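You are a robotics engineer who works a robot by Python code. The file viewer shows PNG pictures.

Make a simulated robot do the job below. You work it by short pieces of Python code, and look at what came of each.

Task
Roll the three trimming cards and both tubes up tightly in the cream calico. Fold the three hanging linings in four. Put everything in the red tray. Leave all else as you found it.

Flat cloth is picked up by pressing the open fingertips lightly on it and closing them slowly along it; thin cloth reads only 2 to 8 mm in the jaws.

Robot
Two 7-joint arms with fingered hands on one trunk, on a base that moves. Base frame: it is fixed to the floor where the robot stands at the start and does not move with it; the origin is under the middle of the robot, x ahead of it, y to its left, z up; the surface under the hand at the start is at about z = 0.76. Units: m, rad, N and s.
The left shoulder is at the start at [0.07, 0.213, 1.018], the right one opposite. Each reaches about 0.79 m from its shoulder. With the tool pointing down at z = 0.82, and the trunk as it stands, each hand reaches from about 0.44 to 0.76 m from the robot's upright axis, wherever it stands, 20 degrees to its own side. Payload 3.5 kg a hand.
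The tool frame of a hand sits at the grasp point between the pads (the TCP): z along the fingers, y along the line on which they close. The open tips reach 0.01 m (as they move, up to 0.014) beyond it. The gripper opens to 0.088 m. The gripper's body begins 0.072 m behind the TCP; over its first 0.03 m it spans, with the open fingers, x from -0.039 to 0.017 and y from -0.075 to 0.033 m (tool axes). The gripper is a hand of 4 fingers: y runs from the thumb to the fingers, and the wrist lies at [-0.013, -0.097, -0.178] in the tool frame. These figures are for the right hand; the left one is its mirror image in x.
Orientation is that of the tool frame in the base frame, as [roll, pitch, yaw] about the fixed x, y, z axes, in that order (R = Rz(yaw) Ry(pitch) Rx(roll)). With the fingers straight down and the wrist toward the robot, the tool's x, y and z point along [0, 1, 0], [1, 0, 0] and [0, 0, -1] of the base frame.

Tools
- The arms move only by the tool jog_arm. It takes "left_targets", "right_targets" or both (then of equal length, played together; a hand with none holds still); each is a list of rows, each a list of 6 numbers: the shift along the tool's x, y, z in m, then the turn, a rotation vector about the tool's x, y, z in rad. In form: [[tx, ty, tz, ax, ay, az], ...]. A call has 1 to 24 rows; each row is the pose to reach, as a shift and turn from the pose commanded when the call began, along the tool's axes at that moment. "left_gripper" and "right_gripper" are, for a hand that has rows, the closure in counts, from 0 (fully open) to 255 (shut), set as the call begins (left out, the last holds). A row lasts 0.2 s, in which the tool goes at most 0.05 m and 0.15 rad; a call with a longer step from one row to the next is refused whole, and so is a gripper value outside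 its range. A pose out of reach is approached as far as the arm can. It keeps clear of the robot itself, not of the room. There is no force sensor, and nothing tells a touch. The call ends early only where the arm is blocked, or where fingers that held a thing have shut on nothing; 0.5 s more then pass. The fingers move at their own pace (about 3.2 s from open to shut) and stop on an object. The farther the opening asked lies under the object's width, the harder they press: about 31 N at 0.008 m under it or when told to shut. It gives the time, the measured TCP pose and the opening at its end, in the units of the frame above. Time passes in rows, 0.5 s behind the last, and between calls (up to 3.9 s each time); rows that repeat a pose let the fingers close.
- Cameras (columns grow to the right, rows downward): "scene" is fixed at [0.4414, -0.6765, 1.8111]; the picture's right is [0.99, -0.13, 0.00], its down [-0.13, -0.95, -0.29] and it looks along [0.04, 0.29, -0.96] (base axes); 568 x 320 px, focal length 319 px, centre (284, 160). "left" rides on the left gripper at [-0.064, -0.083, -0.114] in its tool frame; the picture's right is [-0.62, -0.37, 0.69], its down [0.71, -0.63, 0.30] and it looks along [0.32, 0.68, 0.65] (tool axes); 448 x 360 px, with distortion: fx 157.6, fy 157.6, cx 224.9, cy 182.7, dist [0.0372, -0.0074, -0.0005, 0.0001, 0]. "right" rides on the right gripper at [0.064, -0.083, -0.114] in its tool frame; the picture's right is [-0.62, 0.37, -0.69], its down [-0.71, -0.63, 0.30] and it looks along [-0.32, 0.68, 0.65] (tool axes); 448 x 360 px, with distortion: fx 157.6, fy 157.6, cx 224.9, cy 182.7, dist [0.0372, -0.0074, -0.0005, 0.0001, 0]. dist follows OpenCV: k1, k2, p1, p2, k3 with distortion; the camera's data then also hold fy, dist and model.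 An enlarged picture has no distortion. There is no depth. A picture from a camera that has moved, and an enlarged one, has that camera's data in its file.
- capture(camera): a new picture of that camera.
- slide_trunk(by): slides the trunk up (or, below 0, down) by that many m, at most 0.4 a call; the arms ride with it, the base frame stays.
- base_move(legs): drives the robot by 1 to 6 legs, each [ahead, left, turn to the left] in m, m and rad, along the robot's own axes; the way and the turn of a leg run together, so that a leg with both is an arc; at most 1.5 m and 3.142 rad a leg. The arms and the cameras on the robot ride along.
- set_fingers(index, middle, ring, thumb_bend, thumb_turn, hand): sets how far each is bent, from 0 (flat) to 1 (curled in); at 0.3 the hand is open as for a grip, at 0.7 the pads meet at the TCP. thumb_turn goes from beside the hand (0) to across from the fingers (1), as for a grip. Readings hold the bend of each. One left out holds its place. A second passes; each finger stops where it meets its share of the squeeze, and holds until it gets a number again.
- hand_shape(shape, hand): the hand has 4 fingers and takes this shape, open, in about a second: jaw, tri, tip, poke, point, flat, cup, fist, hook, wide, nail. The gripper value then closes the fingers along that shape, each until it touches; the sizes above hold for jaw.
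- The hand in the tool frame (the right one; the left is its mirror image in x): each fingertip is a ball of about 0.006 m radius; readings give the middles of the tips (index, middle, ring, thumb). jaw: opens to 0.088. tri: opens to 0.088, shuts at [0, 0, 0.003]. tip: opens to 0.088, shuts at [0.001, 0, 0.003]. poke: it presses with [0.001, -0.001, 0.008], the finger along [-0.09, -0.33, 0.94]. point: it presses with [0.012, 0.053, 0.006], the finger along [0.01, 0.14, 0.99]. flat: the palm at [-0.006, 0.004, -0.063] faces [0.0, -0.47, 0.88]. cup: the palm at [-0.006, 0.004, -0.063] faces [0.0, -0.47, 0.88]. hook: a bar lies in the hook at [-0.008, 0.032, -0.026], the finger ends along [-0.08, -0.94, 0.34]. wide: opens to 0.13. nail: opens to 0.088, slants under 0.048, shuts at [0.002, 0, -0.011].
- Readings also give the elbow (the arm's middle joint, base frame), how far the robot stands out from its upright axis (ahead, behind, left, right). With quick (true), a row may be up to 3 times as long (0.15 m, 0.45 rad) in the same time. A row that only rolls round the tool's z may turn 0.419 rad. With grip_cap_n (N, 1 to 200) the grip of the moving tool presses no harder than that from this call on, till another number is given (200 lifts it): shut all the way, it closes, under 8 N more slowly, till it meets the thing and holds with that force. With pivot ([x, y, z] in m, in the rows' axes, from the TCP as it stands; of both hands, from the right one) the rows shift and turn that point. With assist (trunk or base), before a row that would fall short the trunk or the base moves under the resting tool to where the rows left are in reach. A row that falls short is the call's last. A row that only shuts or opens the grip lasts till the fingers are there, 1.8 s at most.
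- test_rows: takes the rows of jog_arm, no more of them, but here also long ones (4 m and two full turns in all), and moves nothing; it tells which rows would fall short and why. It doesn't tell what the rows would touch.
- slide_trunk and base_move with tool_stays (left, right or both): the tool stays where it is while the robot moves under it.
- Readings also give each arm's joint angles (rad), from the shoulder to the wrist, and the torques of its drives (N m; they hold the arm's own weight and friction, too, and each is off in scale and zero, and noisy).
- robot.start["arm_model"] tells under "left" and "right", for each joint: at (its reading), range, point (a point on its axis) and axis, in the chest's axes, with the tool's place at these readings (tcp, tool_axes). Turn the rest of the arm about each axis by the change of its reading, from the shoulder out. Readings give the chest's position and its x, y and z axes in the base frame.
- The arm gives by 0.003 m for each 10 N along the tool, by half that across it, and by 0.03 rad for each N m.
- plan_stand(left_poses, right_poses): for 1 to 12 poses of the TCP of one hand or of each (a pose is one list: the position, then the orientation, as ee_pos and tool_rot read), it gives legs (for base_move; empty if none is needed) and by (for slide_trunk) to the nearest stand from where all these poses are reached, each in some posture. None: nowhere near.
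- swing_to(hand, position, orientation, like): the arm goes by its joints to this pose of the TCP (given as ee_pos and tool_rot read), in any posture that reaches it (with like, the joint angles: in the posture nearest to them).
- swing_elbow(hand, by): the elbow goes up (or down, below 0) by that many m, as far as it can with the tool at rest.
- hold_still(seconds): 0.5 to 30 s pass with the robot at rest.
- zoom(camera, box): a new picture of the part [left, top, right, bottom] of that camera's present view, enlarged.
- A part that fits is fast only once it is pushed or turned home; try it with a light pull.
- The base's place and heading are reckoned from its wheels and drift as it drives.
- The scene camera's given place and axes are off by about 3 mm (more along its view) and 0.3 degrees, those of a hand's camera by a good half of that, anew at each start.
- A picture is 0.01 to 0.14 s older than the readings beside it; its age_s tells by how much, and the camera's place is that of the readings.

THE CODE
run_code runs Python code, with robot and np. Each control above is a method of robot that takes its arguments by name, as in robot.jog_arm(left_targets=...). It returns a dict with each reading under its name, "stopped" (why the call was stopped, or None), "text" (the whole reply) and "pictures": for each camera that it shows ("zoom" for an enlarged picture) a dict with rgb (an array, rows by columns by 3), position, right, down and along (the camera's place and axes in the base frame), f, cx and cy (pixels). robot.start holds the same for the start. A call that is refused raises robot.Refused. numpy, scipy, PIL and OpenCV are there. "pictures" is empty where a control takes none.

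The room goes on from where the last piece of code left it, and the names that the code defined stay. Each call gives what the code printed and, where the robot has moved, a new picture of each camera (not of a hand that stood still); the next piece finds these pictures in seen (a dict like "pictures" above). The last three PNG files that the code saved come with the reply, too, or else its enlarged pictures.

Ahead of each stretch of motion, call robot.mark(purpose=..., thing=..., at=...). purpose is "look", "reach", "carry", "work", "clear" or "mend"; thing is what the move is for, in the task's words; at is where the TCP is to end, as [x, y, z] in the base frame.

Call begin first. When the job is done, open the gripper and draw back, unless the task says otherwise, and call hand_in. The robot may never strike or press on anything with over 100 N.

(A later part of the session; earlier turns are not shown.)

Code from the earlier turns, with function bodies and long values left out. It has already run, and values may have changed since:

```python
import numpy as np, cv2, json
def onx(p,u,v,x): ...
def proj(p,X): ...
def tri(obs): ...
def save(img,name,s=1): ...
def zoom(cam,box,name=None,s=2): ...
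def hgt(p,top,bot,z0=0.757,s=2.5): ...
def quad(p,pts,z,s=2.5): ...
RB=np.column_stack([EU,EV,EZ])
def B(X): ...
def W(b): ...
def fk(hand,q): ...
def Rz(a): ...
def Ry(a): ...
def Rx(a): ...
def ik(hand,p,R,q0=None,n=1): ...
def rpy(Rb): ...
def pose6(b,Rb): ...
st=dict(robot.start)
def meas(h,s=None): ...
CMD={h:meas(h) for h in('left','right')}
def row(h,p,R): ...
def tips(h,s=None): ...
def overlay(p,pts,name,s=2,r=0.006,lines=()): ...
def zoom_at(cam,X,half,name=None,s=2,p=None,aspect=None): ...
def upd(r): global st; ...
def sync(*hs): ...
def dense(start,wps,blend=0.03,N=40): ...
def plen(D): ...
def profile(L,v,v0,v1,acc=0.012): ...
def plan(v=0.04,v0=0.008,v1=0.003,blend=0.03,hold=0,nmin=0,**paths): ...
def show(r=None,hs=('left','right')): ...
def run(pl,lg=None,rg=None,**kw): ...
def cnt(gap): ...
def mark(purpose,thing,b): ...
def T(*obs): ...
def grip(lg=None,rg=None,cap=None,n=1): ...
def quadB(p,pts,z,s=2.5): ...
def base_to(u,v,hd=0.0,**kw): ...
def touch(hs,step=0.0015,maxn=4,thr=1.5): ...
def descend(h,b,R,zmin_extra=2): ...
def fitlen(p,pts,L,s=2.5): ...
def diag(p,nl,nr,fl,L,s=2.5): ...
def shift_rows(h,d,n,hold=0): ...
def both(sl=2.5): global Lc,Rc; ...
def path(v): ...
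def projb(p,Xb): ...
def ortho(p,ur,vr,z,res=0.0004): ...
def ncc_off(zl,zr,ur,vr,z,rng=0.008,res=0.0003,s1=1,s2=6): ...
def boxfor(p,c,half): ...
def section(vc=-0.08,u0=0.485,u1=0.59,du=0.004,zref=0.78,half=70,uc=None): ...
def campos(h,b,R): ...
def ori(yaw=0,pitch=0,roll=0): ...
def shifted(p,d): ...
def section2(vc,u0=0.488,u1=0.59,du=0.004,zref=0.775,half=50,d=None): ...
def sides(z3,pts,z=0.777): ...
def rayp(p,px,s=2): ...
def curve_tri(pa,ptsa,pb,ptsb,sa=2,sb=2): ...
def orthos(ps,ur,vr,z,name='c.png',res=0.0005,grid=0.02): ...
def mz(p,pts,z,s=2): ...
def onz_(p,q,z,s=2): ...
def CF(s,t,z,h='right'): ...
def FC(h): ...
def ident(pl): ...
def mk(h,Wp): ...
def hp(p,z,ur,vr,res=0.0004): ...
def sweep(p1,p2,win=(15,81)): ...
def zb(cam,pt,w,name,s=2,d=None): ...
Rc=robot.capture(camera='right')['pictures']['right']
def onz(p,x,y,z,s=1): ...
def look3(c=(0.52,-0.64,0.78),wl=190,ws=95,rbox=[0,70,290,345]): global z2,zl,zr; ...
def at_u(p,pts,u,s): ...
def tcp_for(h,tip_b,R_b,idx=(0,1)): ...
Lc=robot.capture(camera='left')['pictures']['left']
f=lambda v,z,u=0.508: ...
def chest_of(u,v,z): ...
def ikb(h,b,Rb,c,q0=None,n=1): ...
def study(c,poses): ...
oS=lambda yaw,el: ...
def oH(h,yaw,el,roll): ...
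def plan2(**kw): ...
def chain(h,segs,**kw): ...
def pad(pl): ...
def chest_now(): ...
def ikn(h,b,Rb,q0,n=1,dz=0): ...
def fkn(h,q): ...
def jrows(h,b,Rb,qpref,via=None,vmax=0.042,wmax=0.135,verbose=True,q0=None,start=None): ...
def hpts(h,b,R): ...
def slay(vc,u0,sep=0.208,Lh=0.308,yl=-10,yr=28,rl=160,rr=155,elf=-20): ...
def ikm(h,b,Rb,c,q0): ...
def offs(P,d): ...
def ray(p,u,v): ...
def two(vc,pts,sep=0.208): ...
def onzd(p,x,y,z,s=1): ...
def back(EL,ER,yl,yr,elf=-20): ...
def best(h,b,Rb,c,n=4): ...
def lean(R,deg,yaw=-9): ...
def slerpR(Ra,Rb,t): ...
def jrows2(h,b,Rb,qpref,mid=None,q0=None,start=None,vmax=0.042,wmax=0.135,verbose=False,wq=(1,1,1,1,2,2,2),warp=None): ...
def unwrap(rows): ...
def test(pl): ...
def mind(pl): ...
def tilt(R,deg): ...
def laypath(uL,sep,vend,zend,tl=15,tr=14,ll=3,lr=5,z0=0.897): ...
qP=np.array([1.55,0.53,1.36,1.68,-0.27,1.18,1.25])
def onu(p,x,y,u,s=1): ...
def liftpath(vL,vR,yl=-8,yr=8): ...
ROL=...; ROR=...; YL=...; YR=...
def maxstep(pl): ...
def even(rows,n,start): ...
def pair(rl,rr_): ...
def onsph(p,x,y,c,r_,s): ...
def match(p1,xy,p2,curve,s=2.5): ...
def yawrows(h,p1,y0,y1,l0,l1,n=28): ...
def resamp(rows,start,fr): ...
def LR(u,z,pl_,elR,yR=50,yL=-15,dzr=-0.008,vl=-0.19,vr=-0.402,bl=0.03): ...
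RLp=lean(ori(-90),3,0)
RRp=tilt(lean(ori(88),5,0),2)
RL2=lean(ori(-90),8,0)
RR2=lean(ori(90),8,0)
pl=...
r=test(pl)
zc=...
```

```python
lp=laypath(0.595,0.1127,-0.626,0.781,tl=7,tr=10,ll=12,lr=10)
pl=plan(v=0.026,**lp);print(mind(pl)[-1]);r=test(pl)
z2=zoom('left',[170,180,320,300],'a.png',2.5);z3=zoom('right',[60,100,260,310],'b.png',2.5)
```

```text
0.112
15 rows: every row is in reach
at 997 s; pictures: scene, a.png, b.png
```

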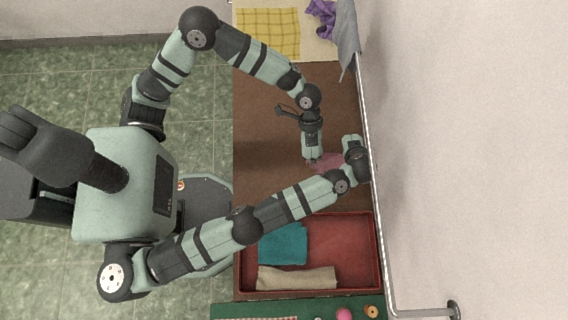

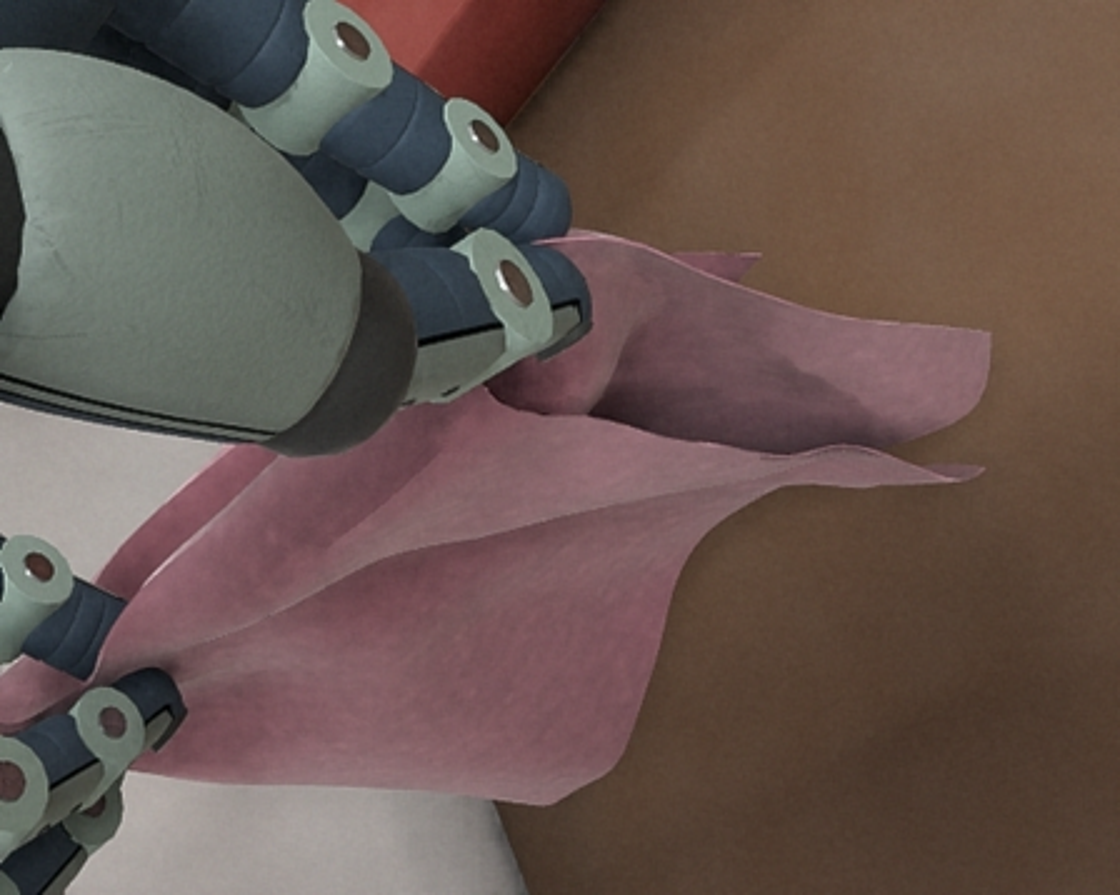

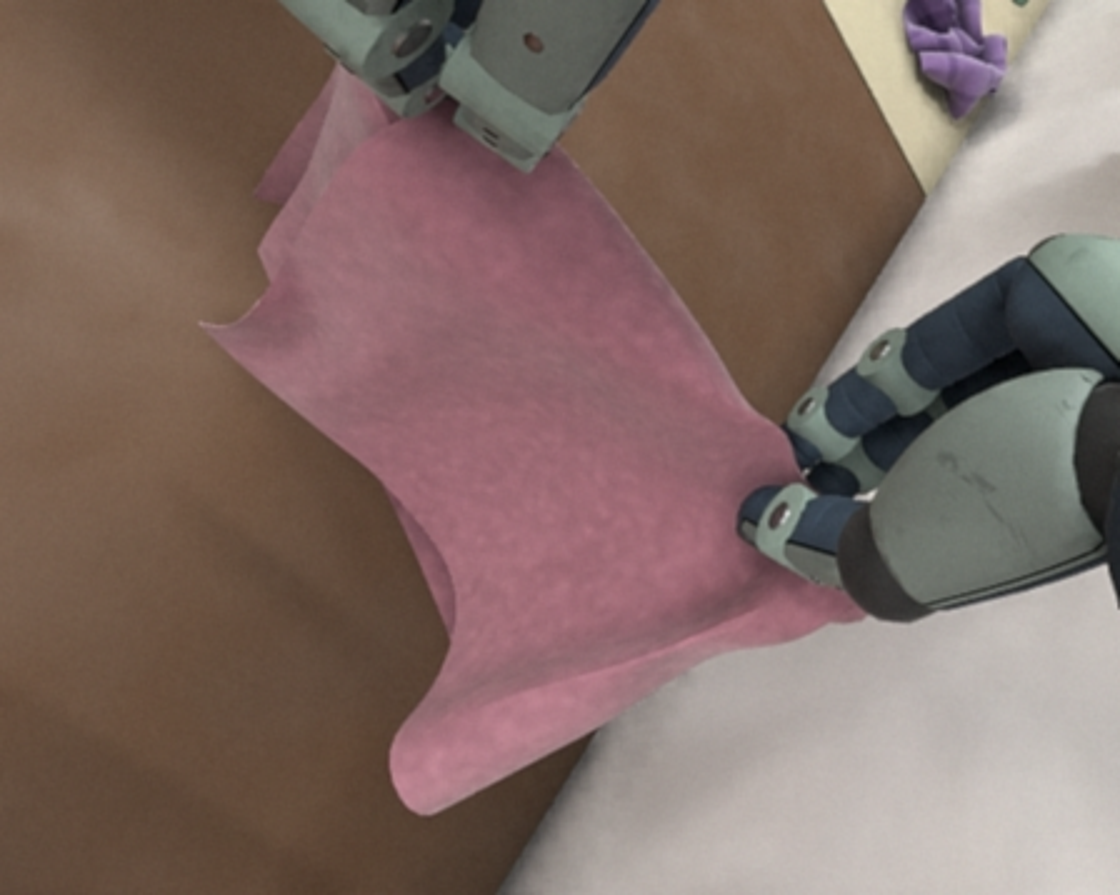

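```python
pin=np.array([0.73,-0.35,0.925])
for z in (0.79,0.80,0.81,0.82,0.83,0.84):
    p=onzd(Rc,318,724,z,2.5);p2=onzd(Rc,186,443,z,2.5);print(z,p,np.linalg.norm(p-pin).round(3),'| near corner',p2,np.array(projb(zc,p2))*2)
```

```text
0.79 [ 0.736  -0.4238  0.79  ] 0.154 | near corner [ 0.6033 -0.3674  0.79  ] [548.4236 416.2623]
0.8 [ 0.731  -0.4241  0.8   ] 0.145 | near corner [ 0.6039 -0.3701  0.8   ] [551.7887 416.2409]
0.81 [ 0.726  -0.4244  0.81  ] 0.137 | near corner [ 0.6046 -0.3729  0.81  ] [555.4436 416.4101]
0.82 [ 0.721  -0.4248  0.82  ] 0.129 | near corner [ 0.6053 -0.3756  0.82  ] [559.1567 416.3801]
0.83 [ 0.716  -0.4251  0.83  ] 0.122 | near corner [ 0.606  -0.3784  0.83  ] [562.9614 416.5542]
0.84 [ 0.711  -0.4255  0.84  ] 0.115 | near corner [ 0.6066 -0.3811  0.84  ] [566.6149 416.5348]
at 997 s; pictures: none, as the robot has not moved
```

```python
def laypath2(uL,sep,vend,zend,tl,tr,ll,lr,z0=0.876,va=-0.40):
    out={}
    for h,u,R0,t,dv in (('left',uL,lean(ori(-90),ll,0),tl,0.005),('right',uL+sep,lean(ori(90),lr,0),tr,0)):
        out[h]=[((u,va+dv,z0),R0,0.02),((u,-0.48+dv,z0+0.004),R0),((u,-0.53+dv,0.870),tilt(R0,t*0.5)),((u,vend+0.008+dv,zend+0.04),tilt(R0,t),0.02),((u,vend+dv,zend),tilt(R0,t))]
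    return out
lp=laypath2(0.595,0.1127,-0.626,0.783,tl=7,tr=10,ll=12,lr=10,va=-0.395)
pl=plan(v=0.024,**lp);r=test(pl)
if 'every row' in r['text']:
    mark('carry','pink lining',(0.708,-0.626,0.783))
    run(pl);both();zc=zoom('scene',[230,195,400,305],'c.png',2)
```

```text
16 rows: every row is in reach
left B [ 0.5939 -0.6231  0.7826] err mm [-1.1 -2.1 -0.4] rot [ 0.2 -0.  -0.2] gap 0.0 q [ 1.93 -0.39  0.64  1.01  0.11 -0.5  -1.25]
right B [ 0.7069 -0.6252  0.7825] err mm [-0.8  0.8 -0.5] rot [ 0.  -0.1 -0. ] gap 0.0007 q [ 1.65  0.42  0.6   0.69 -0.42 -1.07 -1.58]
t 1001.0 chest [0.0276, -0.4463, 1.038] stopped None
at 1001 s; pictures: scene, right, left, a.png, b.png, c.png
```

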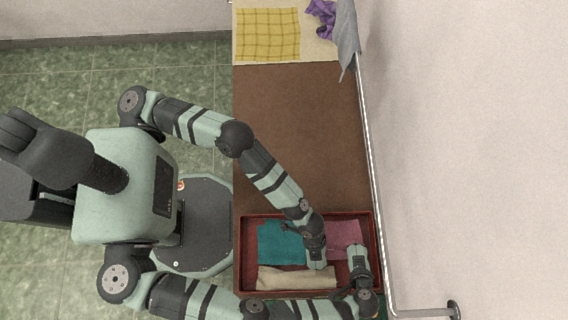

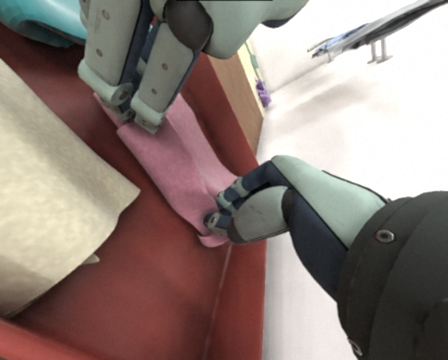

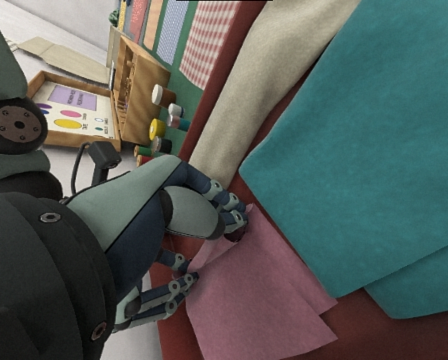

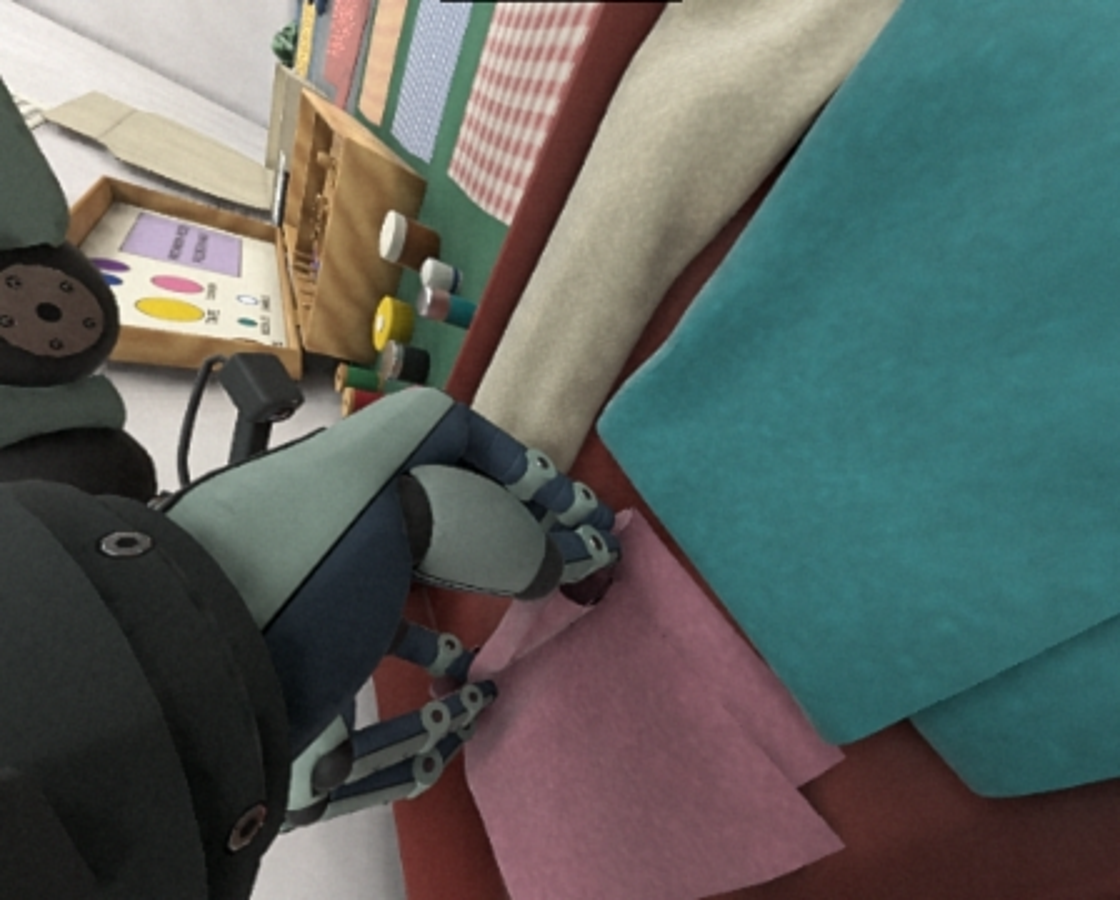

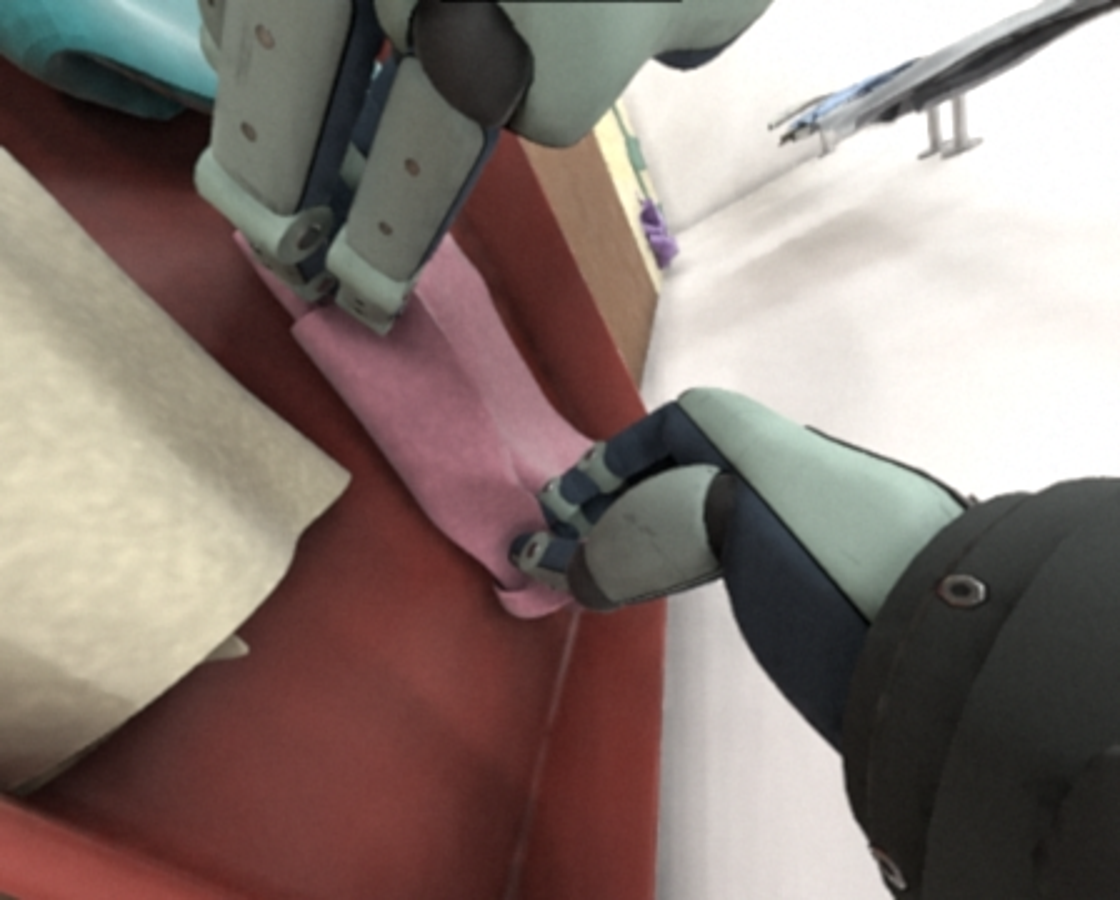

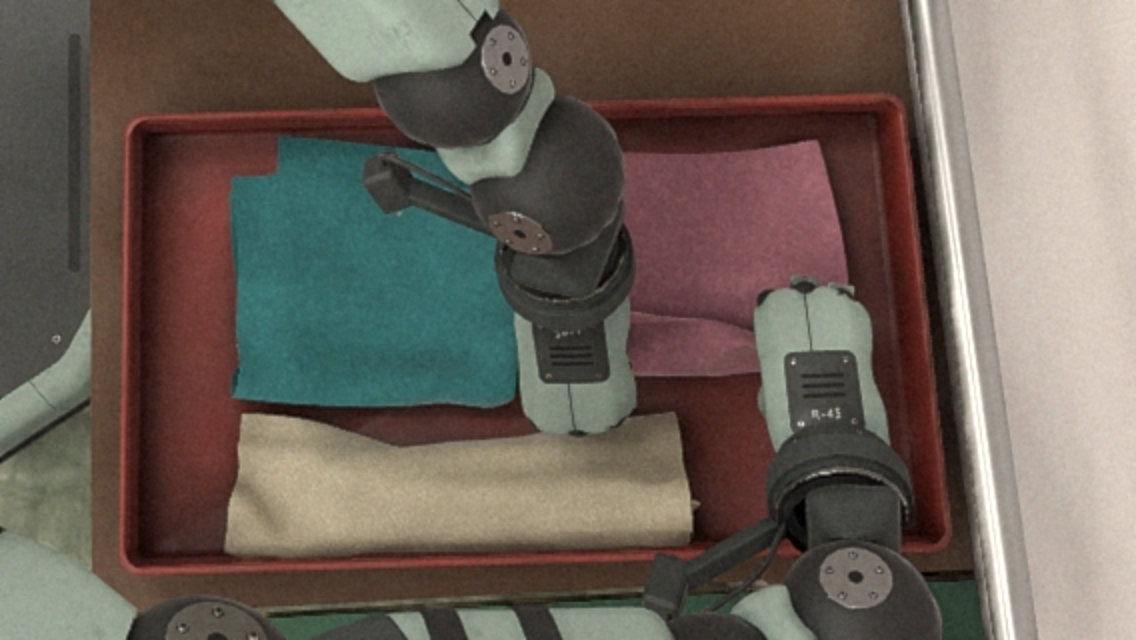

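```python
mark('clear','pink lining',(0.70,-0.63,0.85))
pl={'left':shift_rows('left',np.array([0,0,-0.005]),2,1),'right':shift_rows('right',np.array([0,-0.002,-0.005]),2,1)}
run(pl,lg=cnt(0.018),rg=cnt(0.018))
both();save(Lc['rgb'],'d.png',2.5)
pL=B(CMD['left'][0]);pR=B(CMD['right'][0]);RLc=RB.T@CMD['left'][1];RRc=RB.T@CMD['right'][1]
pl=plan(v=0.016,v0=0.005,left=[(pL+[0,-0.004,0.02],RLc),(pL+[-0.005,0.006,0.07],tilt(RLc,-4))],right=[(pR+[0,-0.008,0.02],RRc),(pR+[-0.005,-0.008,0.07],RRc)]);r=test(pl)
if 'every row' in r['text']:
    run(pl);both();zc=zoom('scene',[230,195,400,305],'c.png',2)
```

```text
left B [ 0.5932 -0.6216  0.7774] err mm [-1.8 -0.6 -0.6] rot [ 0.2 -0.  -0.2] gap 0.0167 q [ 1.92 -0.39  0.64  1.02  0.11 -0.48 -1.25]
right B [ 0.7079 -0.628   0.7772] err mm [ 0.2 -0.  -0.8] rot [ 0.  -0.1 -0. ] gap 0.0163 q [ 1.63  0.41  0.61  0.66 -0.41 -1.08 -1.59]
t 1002.8 chest [0.0278, -0.4464, 1.038] stopped None
6 rows: every row is in reach
left B [ 0.5884 -0.6157  0.8481] err mm [-1.6 -0.7  0.1] rot [-0.1 -0.2 -0.2] gap 0.0167 q [ 2.1  -0.27  0.72  1.18  0.07 -0.48 -1.21]
right B [ 0.7021 -0.6352  0.8474] err mm [-0.6  0.8 -0.6] rot [ 0.1 -0.1  0.1] gap 0.0163 q [ 1.83  0.47  0.55  0.82 -0.43 -1.09 -1.52]
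t 1004.4 chest [0.0278, -0.4463, 1.038] stopped None
at 1004 s; pictures: scene, right, left, a.png, b.png, c.png
```

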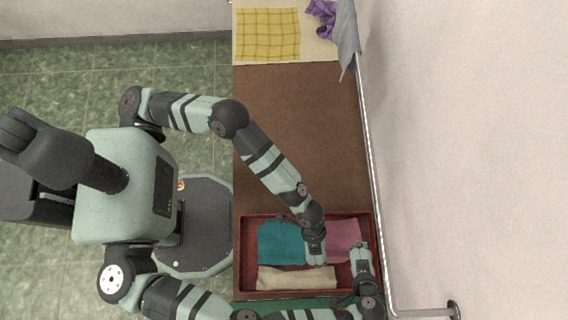

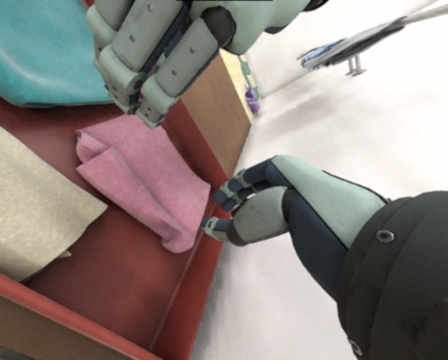

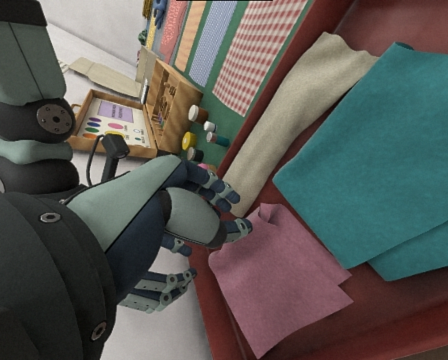

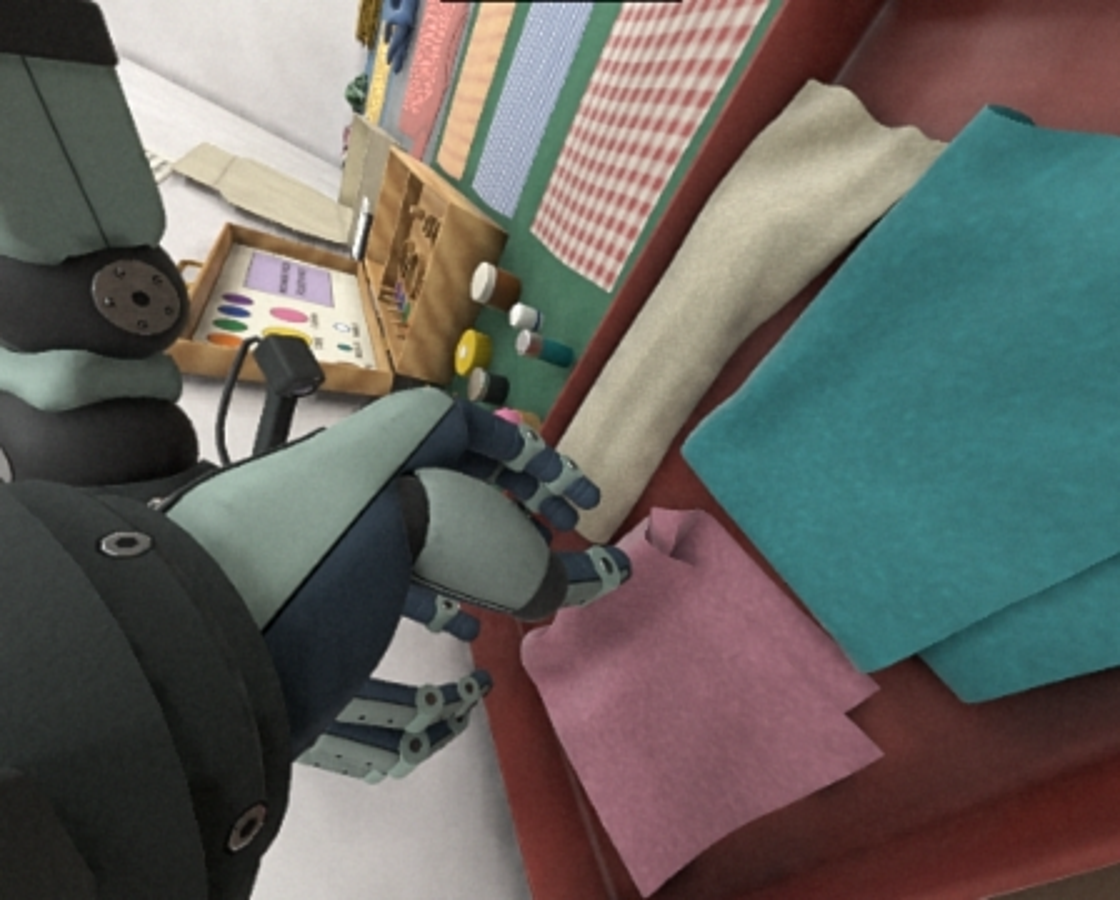

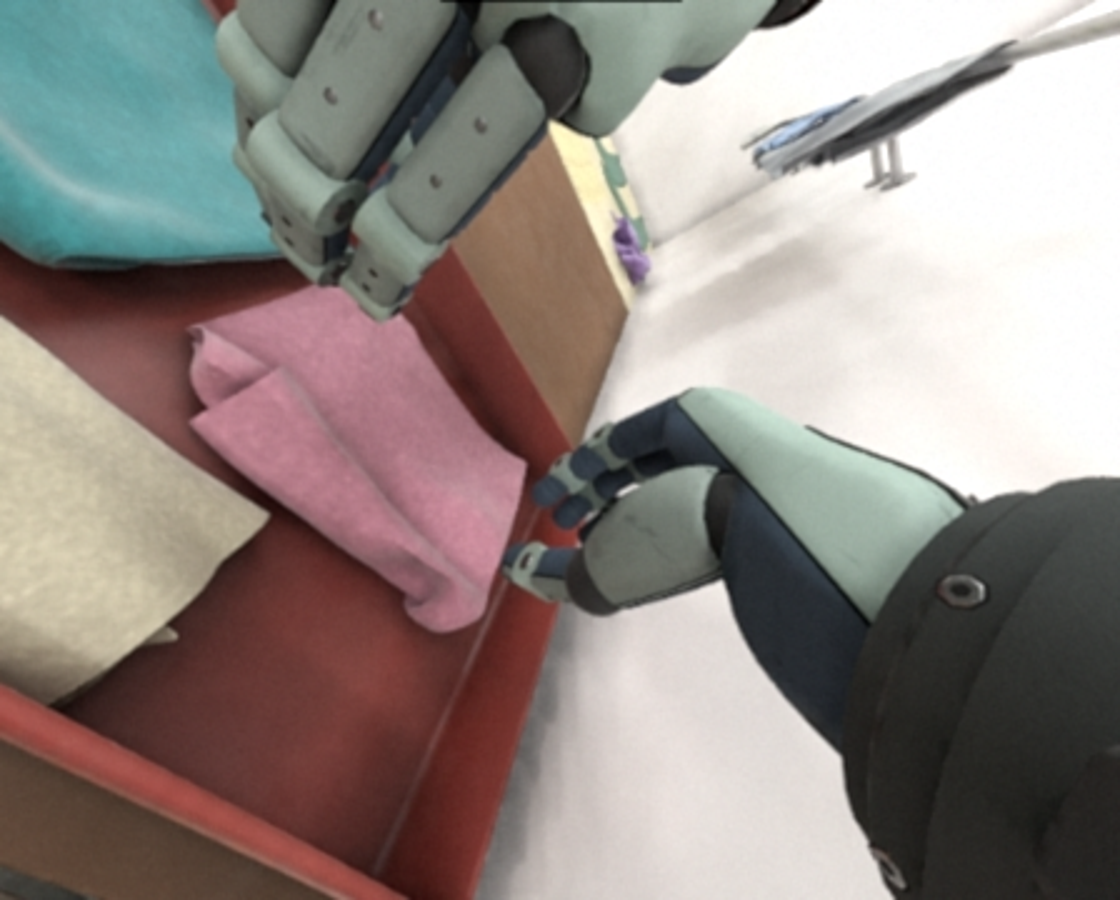

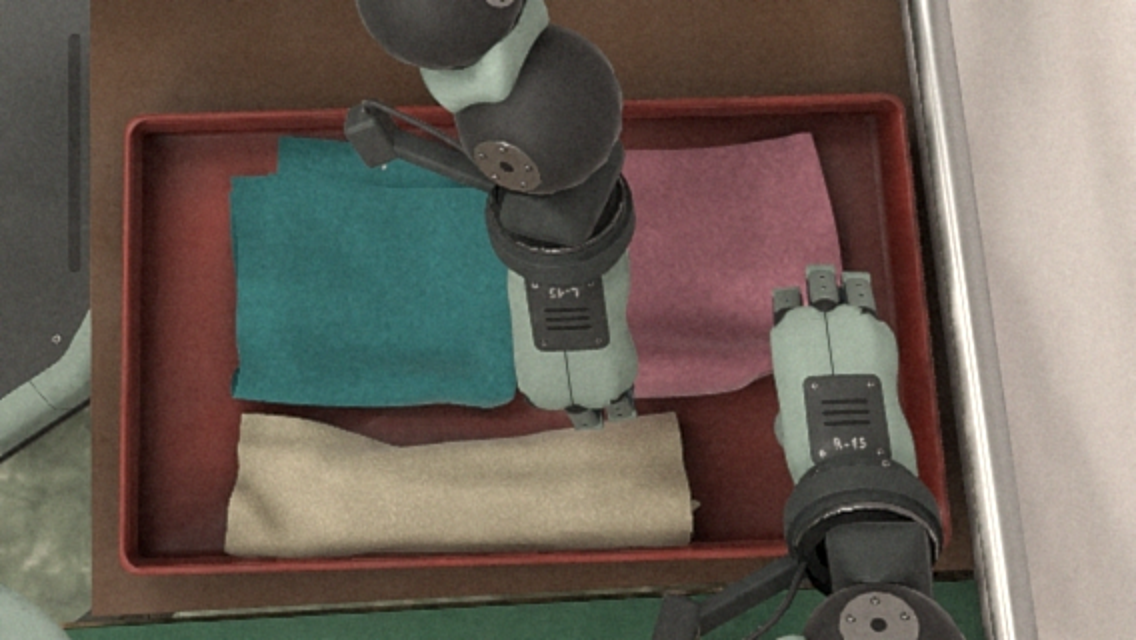

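```python
z2=zoom('left',[195,180,365,365],'a.png',2.5) if False else zoom('left',[195,185,365,360],'a.png',2.5)
z3=zoom('right',[60,105,230,265],'b.png',2.5)
print(T((Lc,648,535,2.5),(Rc,277,369,2.5)),T((Lc,652,508,2.5),(Rc,190,327,2.5)),T((Lc,647,897,2.5),(Rc,527,463,2.5)))
print(T((Lc,524,650,2.5),(Rc,445,632,2.5)))
for p in [(878,688),(884,755),(647,897),(705,512)]: print(onzd(Lc,*p,0.767,2.5))
for p in [(190,422),(408,597),(527,463),(485,612)]: print('R',onzd(Rc,*p,0.767,2.5))
```

```text
(array([ 0.606 , -0.626 ,  0.7872]), array([0.001, 0.001])) (array([ 0.5891, -0.6356,  0.788 ]), array([0.0041, 0.0041])) (array([ 0.7375, -0.5126,  0.7731]), array([0.0001, 0.0001]))
(array([ 0.7399, -0.6468,  0.7821]), array([0.0077, 0.0077]))
[ 0.5776 -0.532   0.767 ]
[ 0.5927 -0.517   0.767 ]
[ 0.7455 -0.5118  0.767 ]
[ 0.5816 -0.6211  0.767 ]
R [ 0.6073 -0.6493  0.767 ]
R [ 0.7141 -0.644   0.767 ]
R [ 0.7422 -0.504   0.767 ]
R [ 0.7619 -0.6207  0.767 ]
at 1004 s; pictures: a.png, b.png
```

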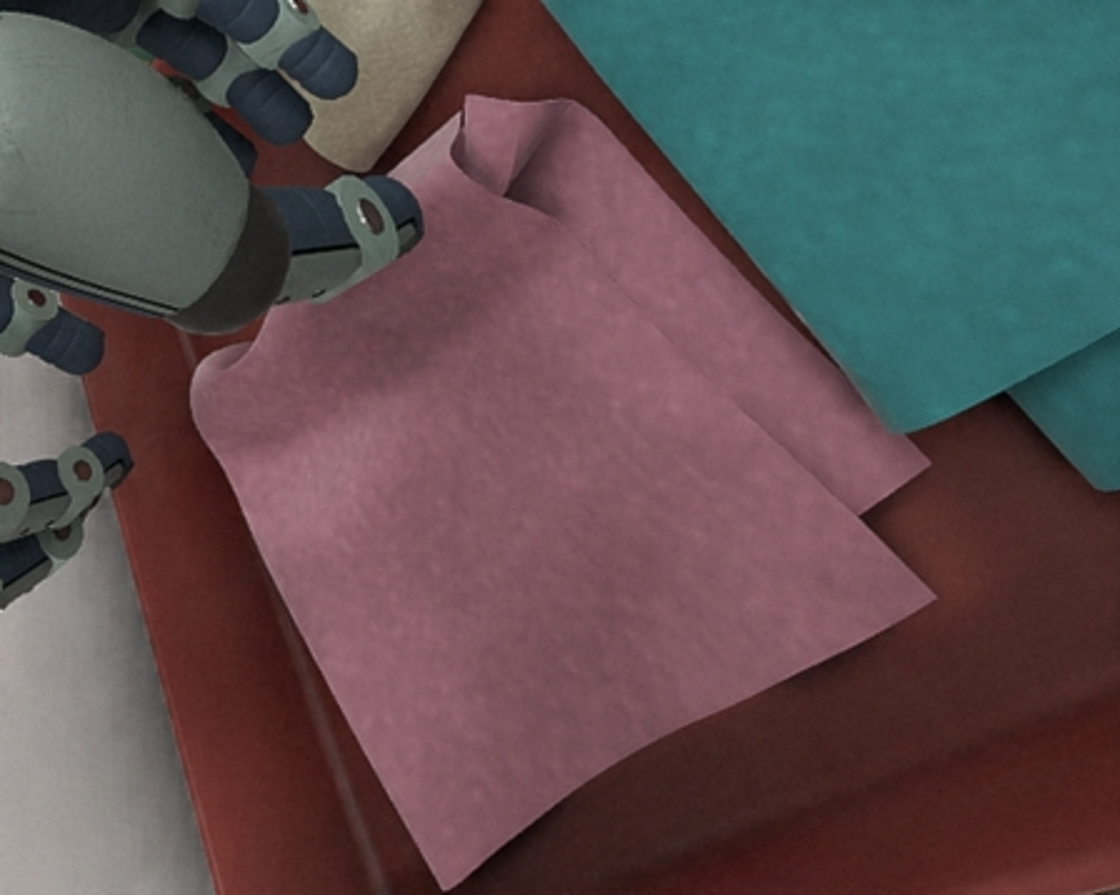

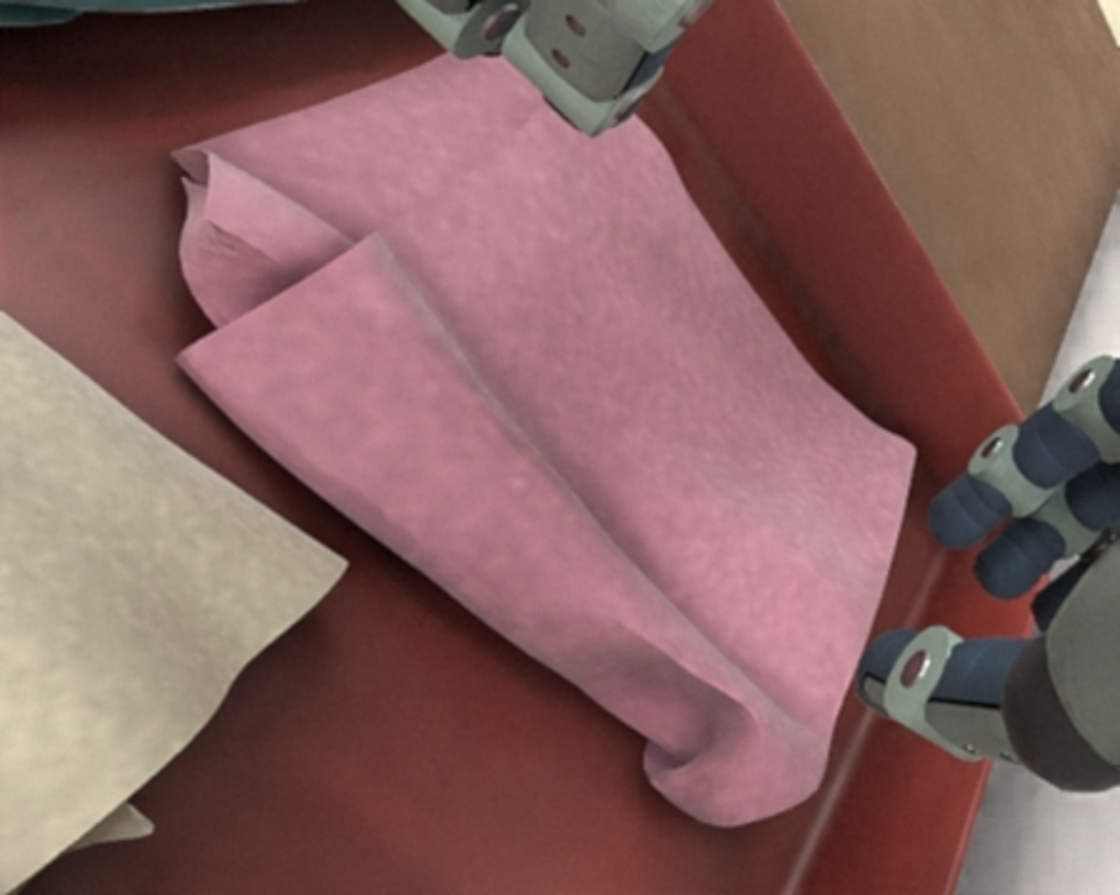

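```python
sc=robot.capture(camera='scene')['pictures']['scene'];save(sc['rgb'],'a.png',2)
zg=zoom('scene',[300,0,400,100],'b.png',2)
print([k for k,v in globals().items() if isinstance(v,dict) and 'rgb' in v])
print(YL,YR,ROL,ROR)
r=robot.start['pictures'];print(r.keys());save(r['scene']['rgb'],'c.png',2)
```

```text
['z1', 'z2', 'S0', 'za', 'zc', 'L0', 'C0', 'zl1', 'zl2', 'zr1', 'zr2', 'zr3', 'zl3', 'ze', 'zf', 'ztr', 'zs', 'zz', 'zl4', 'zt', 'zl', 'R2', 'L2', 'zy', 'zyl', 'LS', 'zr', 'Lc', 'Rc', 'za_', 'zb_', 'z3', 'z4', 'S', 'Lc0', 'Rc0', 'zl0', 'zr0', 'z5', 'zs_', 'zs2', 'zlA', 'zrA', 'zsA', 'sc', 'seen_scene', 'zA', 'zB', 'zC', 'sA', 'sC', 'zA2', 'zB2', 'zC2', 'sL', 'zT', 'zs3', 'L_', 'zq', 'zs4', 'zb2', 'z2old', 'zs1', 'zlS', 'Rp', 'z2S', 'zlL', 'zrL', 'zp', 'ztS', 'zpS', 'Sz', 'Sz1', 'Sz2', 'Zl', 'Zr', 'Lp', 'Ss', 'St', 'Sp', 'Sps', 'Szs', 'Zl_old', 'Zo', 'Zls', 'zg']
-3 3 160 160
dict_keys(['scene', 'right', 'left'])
at 1004 s; pictures: a.png, b.png, c.png
```

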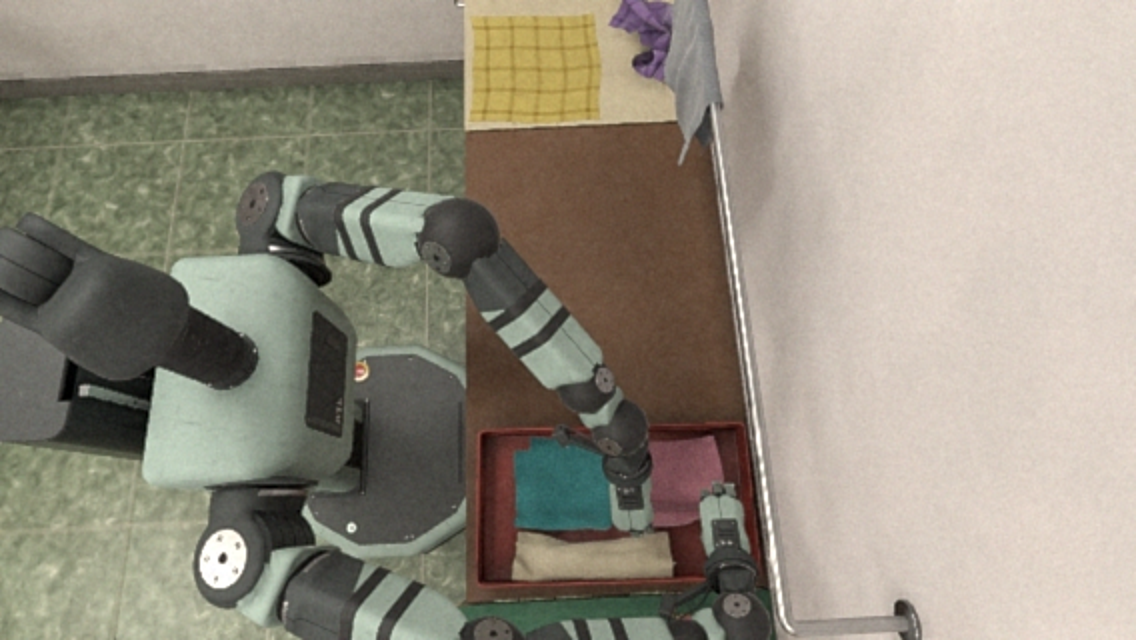

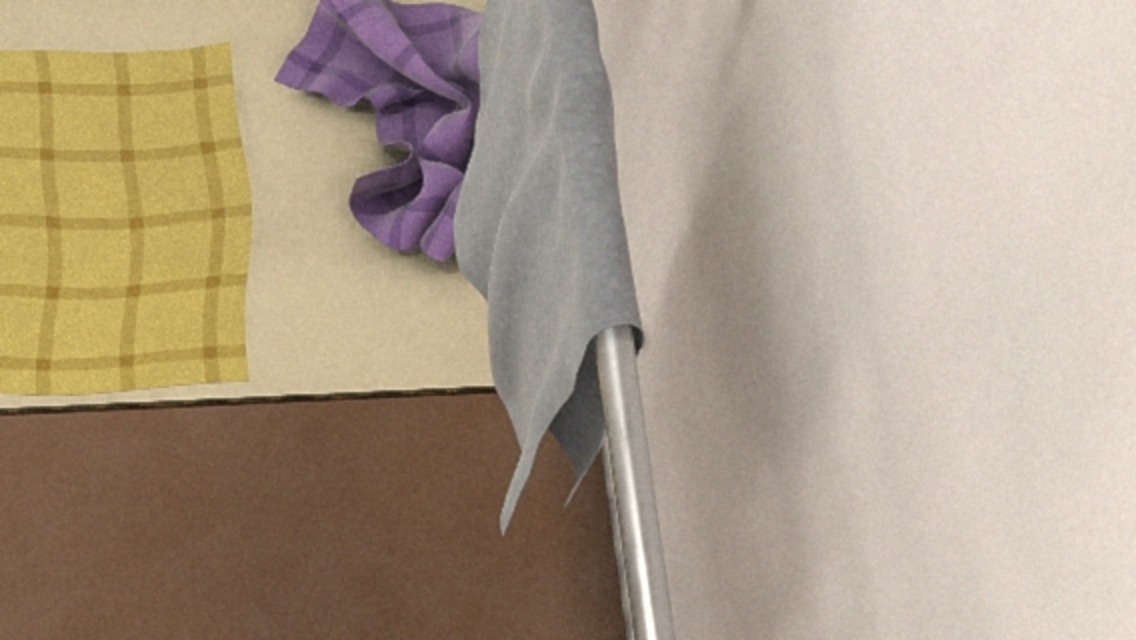

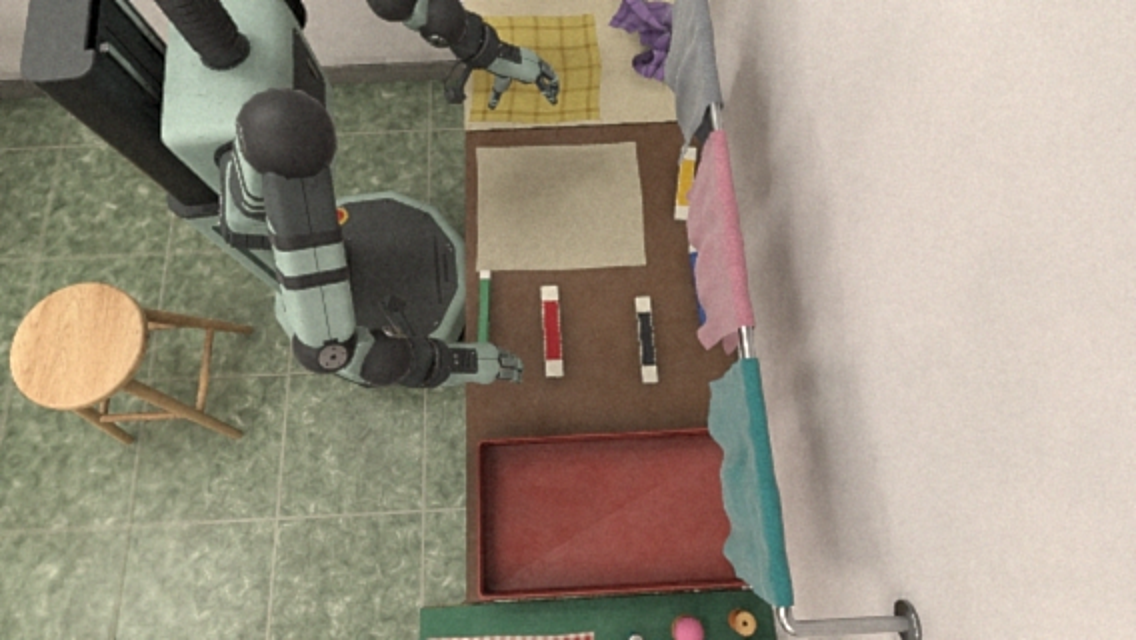

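```python
mark('reach','grey lining',(0.60,-0.15,1.0))
r=base_to(-0.08,-0.06)
both()
gL=(0.60,0.045,1.0);gR=(0.60,-0.15,1.0)
rl,_=jrows2('left',gL,oH('left',-8,36,160),qP,mid=(0.50,-0.06,0.93),verbose=True)
rr,_=jrows2('right',gR,oH('right',8,36,160),qP,mid=(0.55,-0.25,0.93),verbose=True)
pl=pair(rl,rr);print(len(pl['left']),np.array(mind(pl)));r=test(pl)
```

```text
base [-0.0787 -0.0712  0.    ] 0.1444503004141675
left B [ 0.4487 -0.2441  0.8482] err mm [0. 0. 0.] rot [0. 0. 0.] gap 0.0167 q [ 2.1  -0.27  0.72  1.18  0.07 -0.48 -1.21]
right B [ 0.5624 -0.2632  0.8478] err mm [0. 0. 0.] rot [0. 0. 0.] gap 0.0163 q [ 1.83  0.47  0.55  0.82 -0.43 -1.09 -1.52]
t 1007.3 chest [-0.0803, -0.0665, 1.0382] stopped None
left e 0.0000 q1 [ 1.61  0.54  1.2   1.7  -0.41  1.21  1.24] n 32
  tcp [ 0.45  -0.235  0.852] cam [ 0.361 -0.16   0.954] wrist [ 0.42 -0.14  1.03] elbow [0.25 0.05 1.16] [ 2.1  -0.24  0.72  1.21  0.06 -0.46 -1.16]
  tcp [ 0.457 -0.19   0.87 ] cam [ 0.362 -0.126  0.974] wrist [ 0.42 -0.08  1.04] elbow [0.25 0.11 1.18] [ 2.15 -0.04  0.73  1.42  0.02 -0.31 -0.9 ]
  tcp [ 0.466 -0.151  0.887] cam [ 0.368 -0.095  0.992] wrist [ 0.42 -0.02  1.03] elbow [0.25 0.17 1.18] [ 2.16  0.15  0.72  1.58 -0.03 -0.15 -0.65]
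  tcp [ 0.476 -0.117  0.902] cam [ 0.378 -0.062  1.009] wrist [0.41 0.03 1.02] elbow [0.24 0.22 1.17] [ 2.15  0.34  0.72  1.7  -0.07  0.   -0.42]
  tcp [ 0.487 -0.088  0.916] cam [ 0.39  -0.03   1.022] wrist [0.4  0.07 1.01] elbow [0.24 0.27 1.15] [ 2.1   0.5   0.75  1.8  -0.12  0.15 -0.21]
  tcp [ 0.499 -0.062  0.929] cam [0.402 0.003 1.031] wrist [0.38 0.09 0.99] elbow [0.23 0.3  1.13] [ 2.02  0.63  0.8   1.87 -0.17  0.31 -0.01]
  tcp [ 0.513 -0.037  0.942] cam [0.413 0.035 1.036] wrist [0.37 0.1  0.97] elbow [0.22 0.32 1.1 ] [ 1.92  0.72  0.87  1.92 -0.22  0.48  0.22]
  tcp [ 0.531 -0.012  0.957] cam [0.423 0.065 1.037] wrist [0.36 0.1  0.96] elbow [0.22 0.33 1.08] [ 1.83  0.75  0.95  1.95 -0.28  0.68  0.46]
  tcp [0.553 0.011 0.973] cam [0.433 0.088 1.033] wrist [0.36 0.08 0.96] elbow [0.23 0.32 1.06] [ 1.74  0.72  1.04  1.92 -0.33  0.88  0.74]
  tcp [0.577 0.031 0.988] cam [0.443 0.099 1.024] wrist [0.38 0.05 0.96] elbow [0.24 0.3  1.05] [ 1.66  0.64  1.13  1.83 -0.38  1.07  1.01]
  tcp [0.596 0.043 0.998] cam [0.453 0.098 1.016] wrist [0.4  0.03 0.96] elbow [0.26 0.28 1.04] [ 1.62  0.56  1.19  1.72 -0.4   1.19  1.2 ]
  tcp [0.6   0.045 1.   ] cam [0.455 0.097 1.014] wrist [0.4  0.03 0.97] elbow [0.26 0.27 1.04] [ 1.61  0.54  1.2   1.7  -0.41  1.21  1.24]
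right e 0.0000 q1 [ 1.6   0.44  1.22  1.65 -0.37  1.27  1.26] n 31
  tcp [ 0.561 -0.264  0.85 ] cam [ 0.476 -0.362  0.935] wrist [ 0.54 -0.39  1.01] elbow [ 0.26 -0.41  1.08] [ 1.84  0.48  0.55  0.84 -0.43 -1.06 -1.47]
  tcp [ 0.555 -0.268  0.866] cam [ 0.455 -0.355  0.947] wrist [ 0.51 -0.42  1.  ] elbow [ 0.24 -0.44  1.09] [ 1.89  0.61  0.58  1.02 -0.43 -0.89 -1.22]
  tcp [ 0.55  -0.268  0.882] cam [ 0.441 -0.345  0.961] wrist [ 0.49 -0.43  0.99] elbow [ 0.22 -0.47  1.09] [ 1.91  0.74  0.62  1.19 -0.43 -0.69 -0.95]
  tcp [ 0.548 -0.266  0.897] cam [ 0.434 -0.336  0.975] wrist [ 0.46 -0.43  0.97] elbow [ 0.2  -0.49  1.08] [ 1.9   0.85  0.68  1.35 -0.44 -0.49 -0.7 ]
  tcp [ 0.547 -0.261  0.912] cam [ 0.432 -0.329  0.989] wrist [ 0.43 -0.42  0.95] elbow [ 0.18 -0.51  1.07] [ 1.87  0.93  0.74  1.49 -0.44 -0.28 -0.45]
  tcp [ 0.549 -0.252  0.927] cam [ 0.434 -0.321  1.004] wrist [ 0.41 -0.4   0.94] elbow [ 0.18 -0.52  1.06] [ 1.82  0.98  0.82  1.64 -0.44 -0.03 -0.17]
  tcp [ 0.554 -0.239  0.942] cam [ 0.438 -0.311  1.016] wrist [ 0.39 -0.36  0.94] elbow [ 0.18 -0.52  1.06] [ 1.78  0.98  0.89  1.76 -0.44  0.24  0.11]
  tcp [ 0.562 -0.221  0.959] cam [ 0.443 -0.295  1.025] wrist [ 0.38 -0.31  0.95] elbow [ 0.19 -0.5   1.05] [ 1.73  0.92  0.98  1.85 -0.43  0.54  0.43]
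  tcp [ 0.575 -0.196  0.976] cam [ 0.447 -0.269  1.026] wrist [ 0.38 -0.25  0.96] elbow [ 0.22 -0.47  1.05] [ 1.68  0.78  1.07  1.86 -0.41  0.86  0.76]
  tcp [ 0.591 -0.167  0.992] cam [ 0.451 -0.229  1.02 ] wrist [ 0.39 -0.17  0.96] elbow [ 0.26 -0.42  1.04] [ 1.63  0.57  1.17  1.75 -0.38  1.15  1.1 ]
  tcp [ 0.6  -0.15  1.  ] cam [ 0.455 -0.202  1.014] wrist [ 0.4  -0.13  0.97] elbow [ 0.27 -0.38  1.04] [ 1.6   0.44  1.22  1.65 -0.37  1.27  1.26]
  tcp [ 0.6  -0.15  1.  ] cam [ 0.455 -0.202  1.014] wrist [ 0.4  -0.13  0.97] elbow [ 0.27 -0.38  1.04] [ 1.6   0.44  1.22  1.65 -0.37  1.27  1.26]
31 [0.115 0.116 0.119 0.124 0.13  0.137 0.145 0.152 0.159 0.166 0.173 0.179
 0.185 0.19  0.195 0.199 0.203 0.207 0.21  0.213 0.215 0.216 0.217 0.216
 0.215 0.213 0.209 0.206 0.201 0.197 0.195]
31 rows: every row is in reach
at 1007 s; pictures: scene, right, left, a.png, b.png
```

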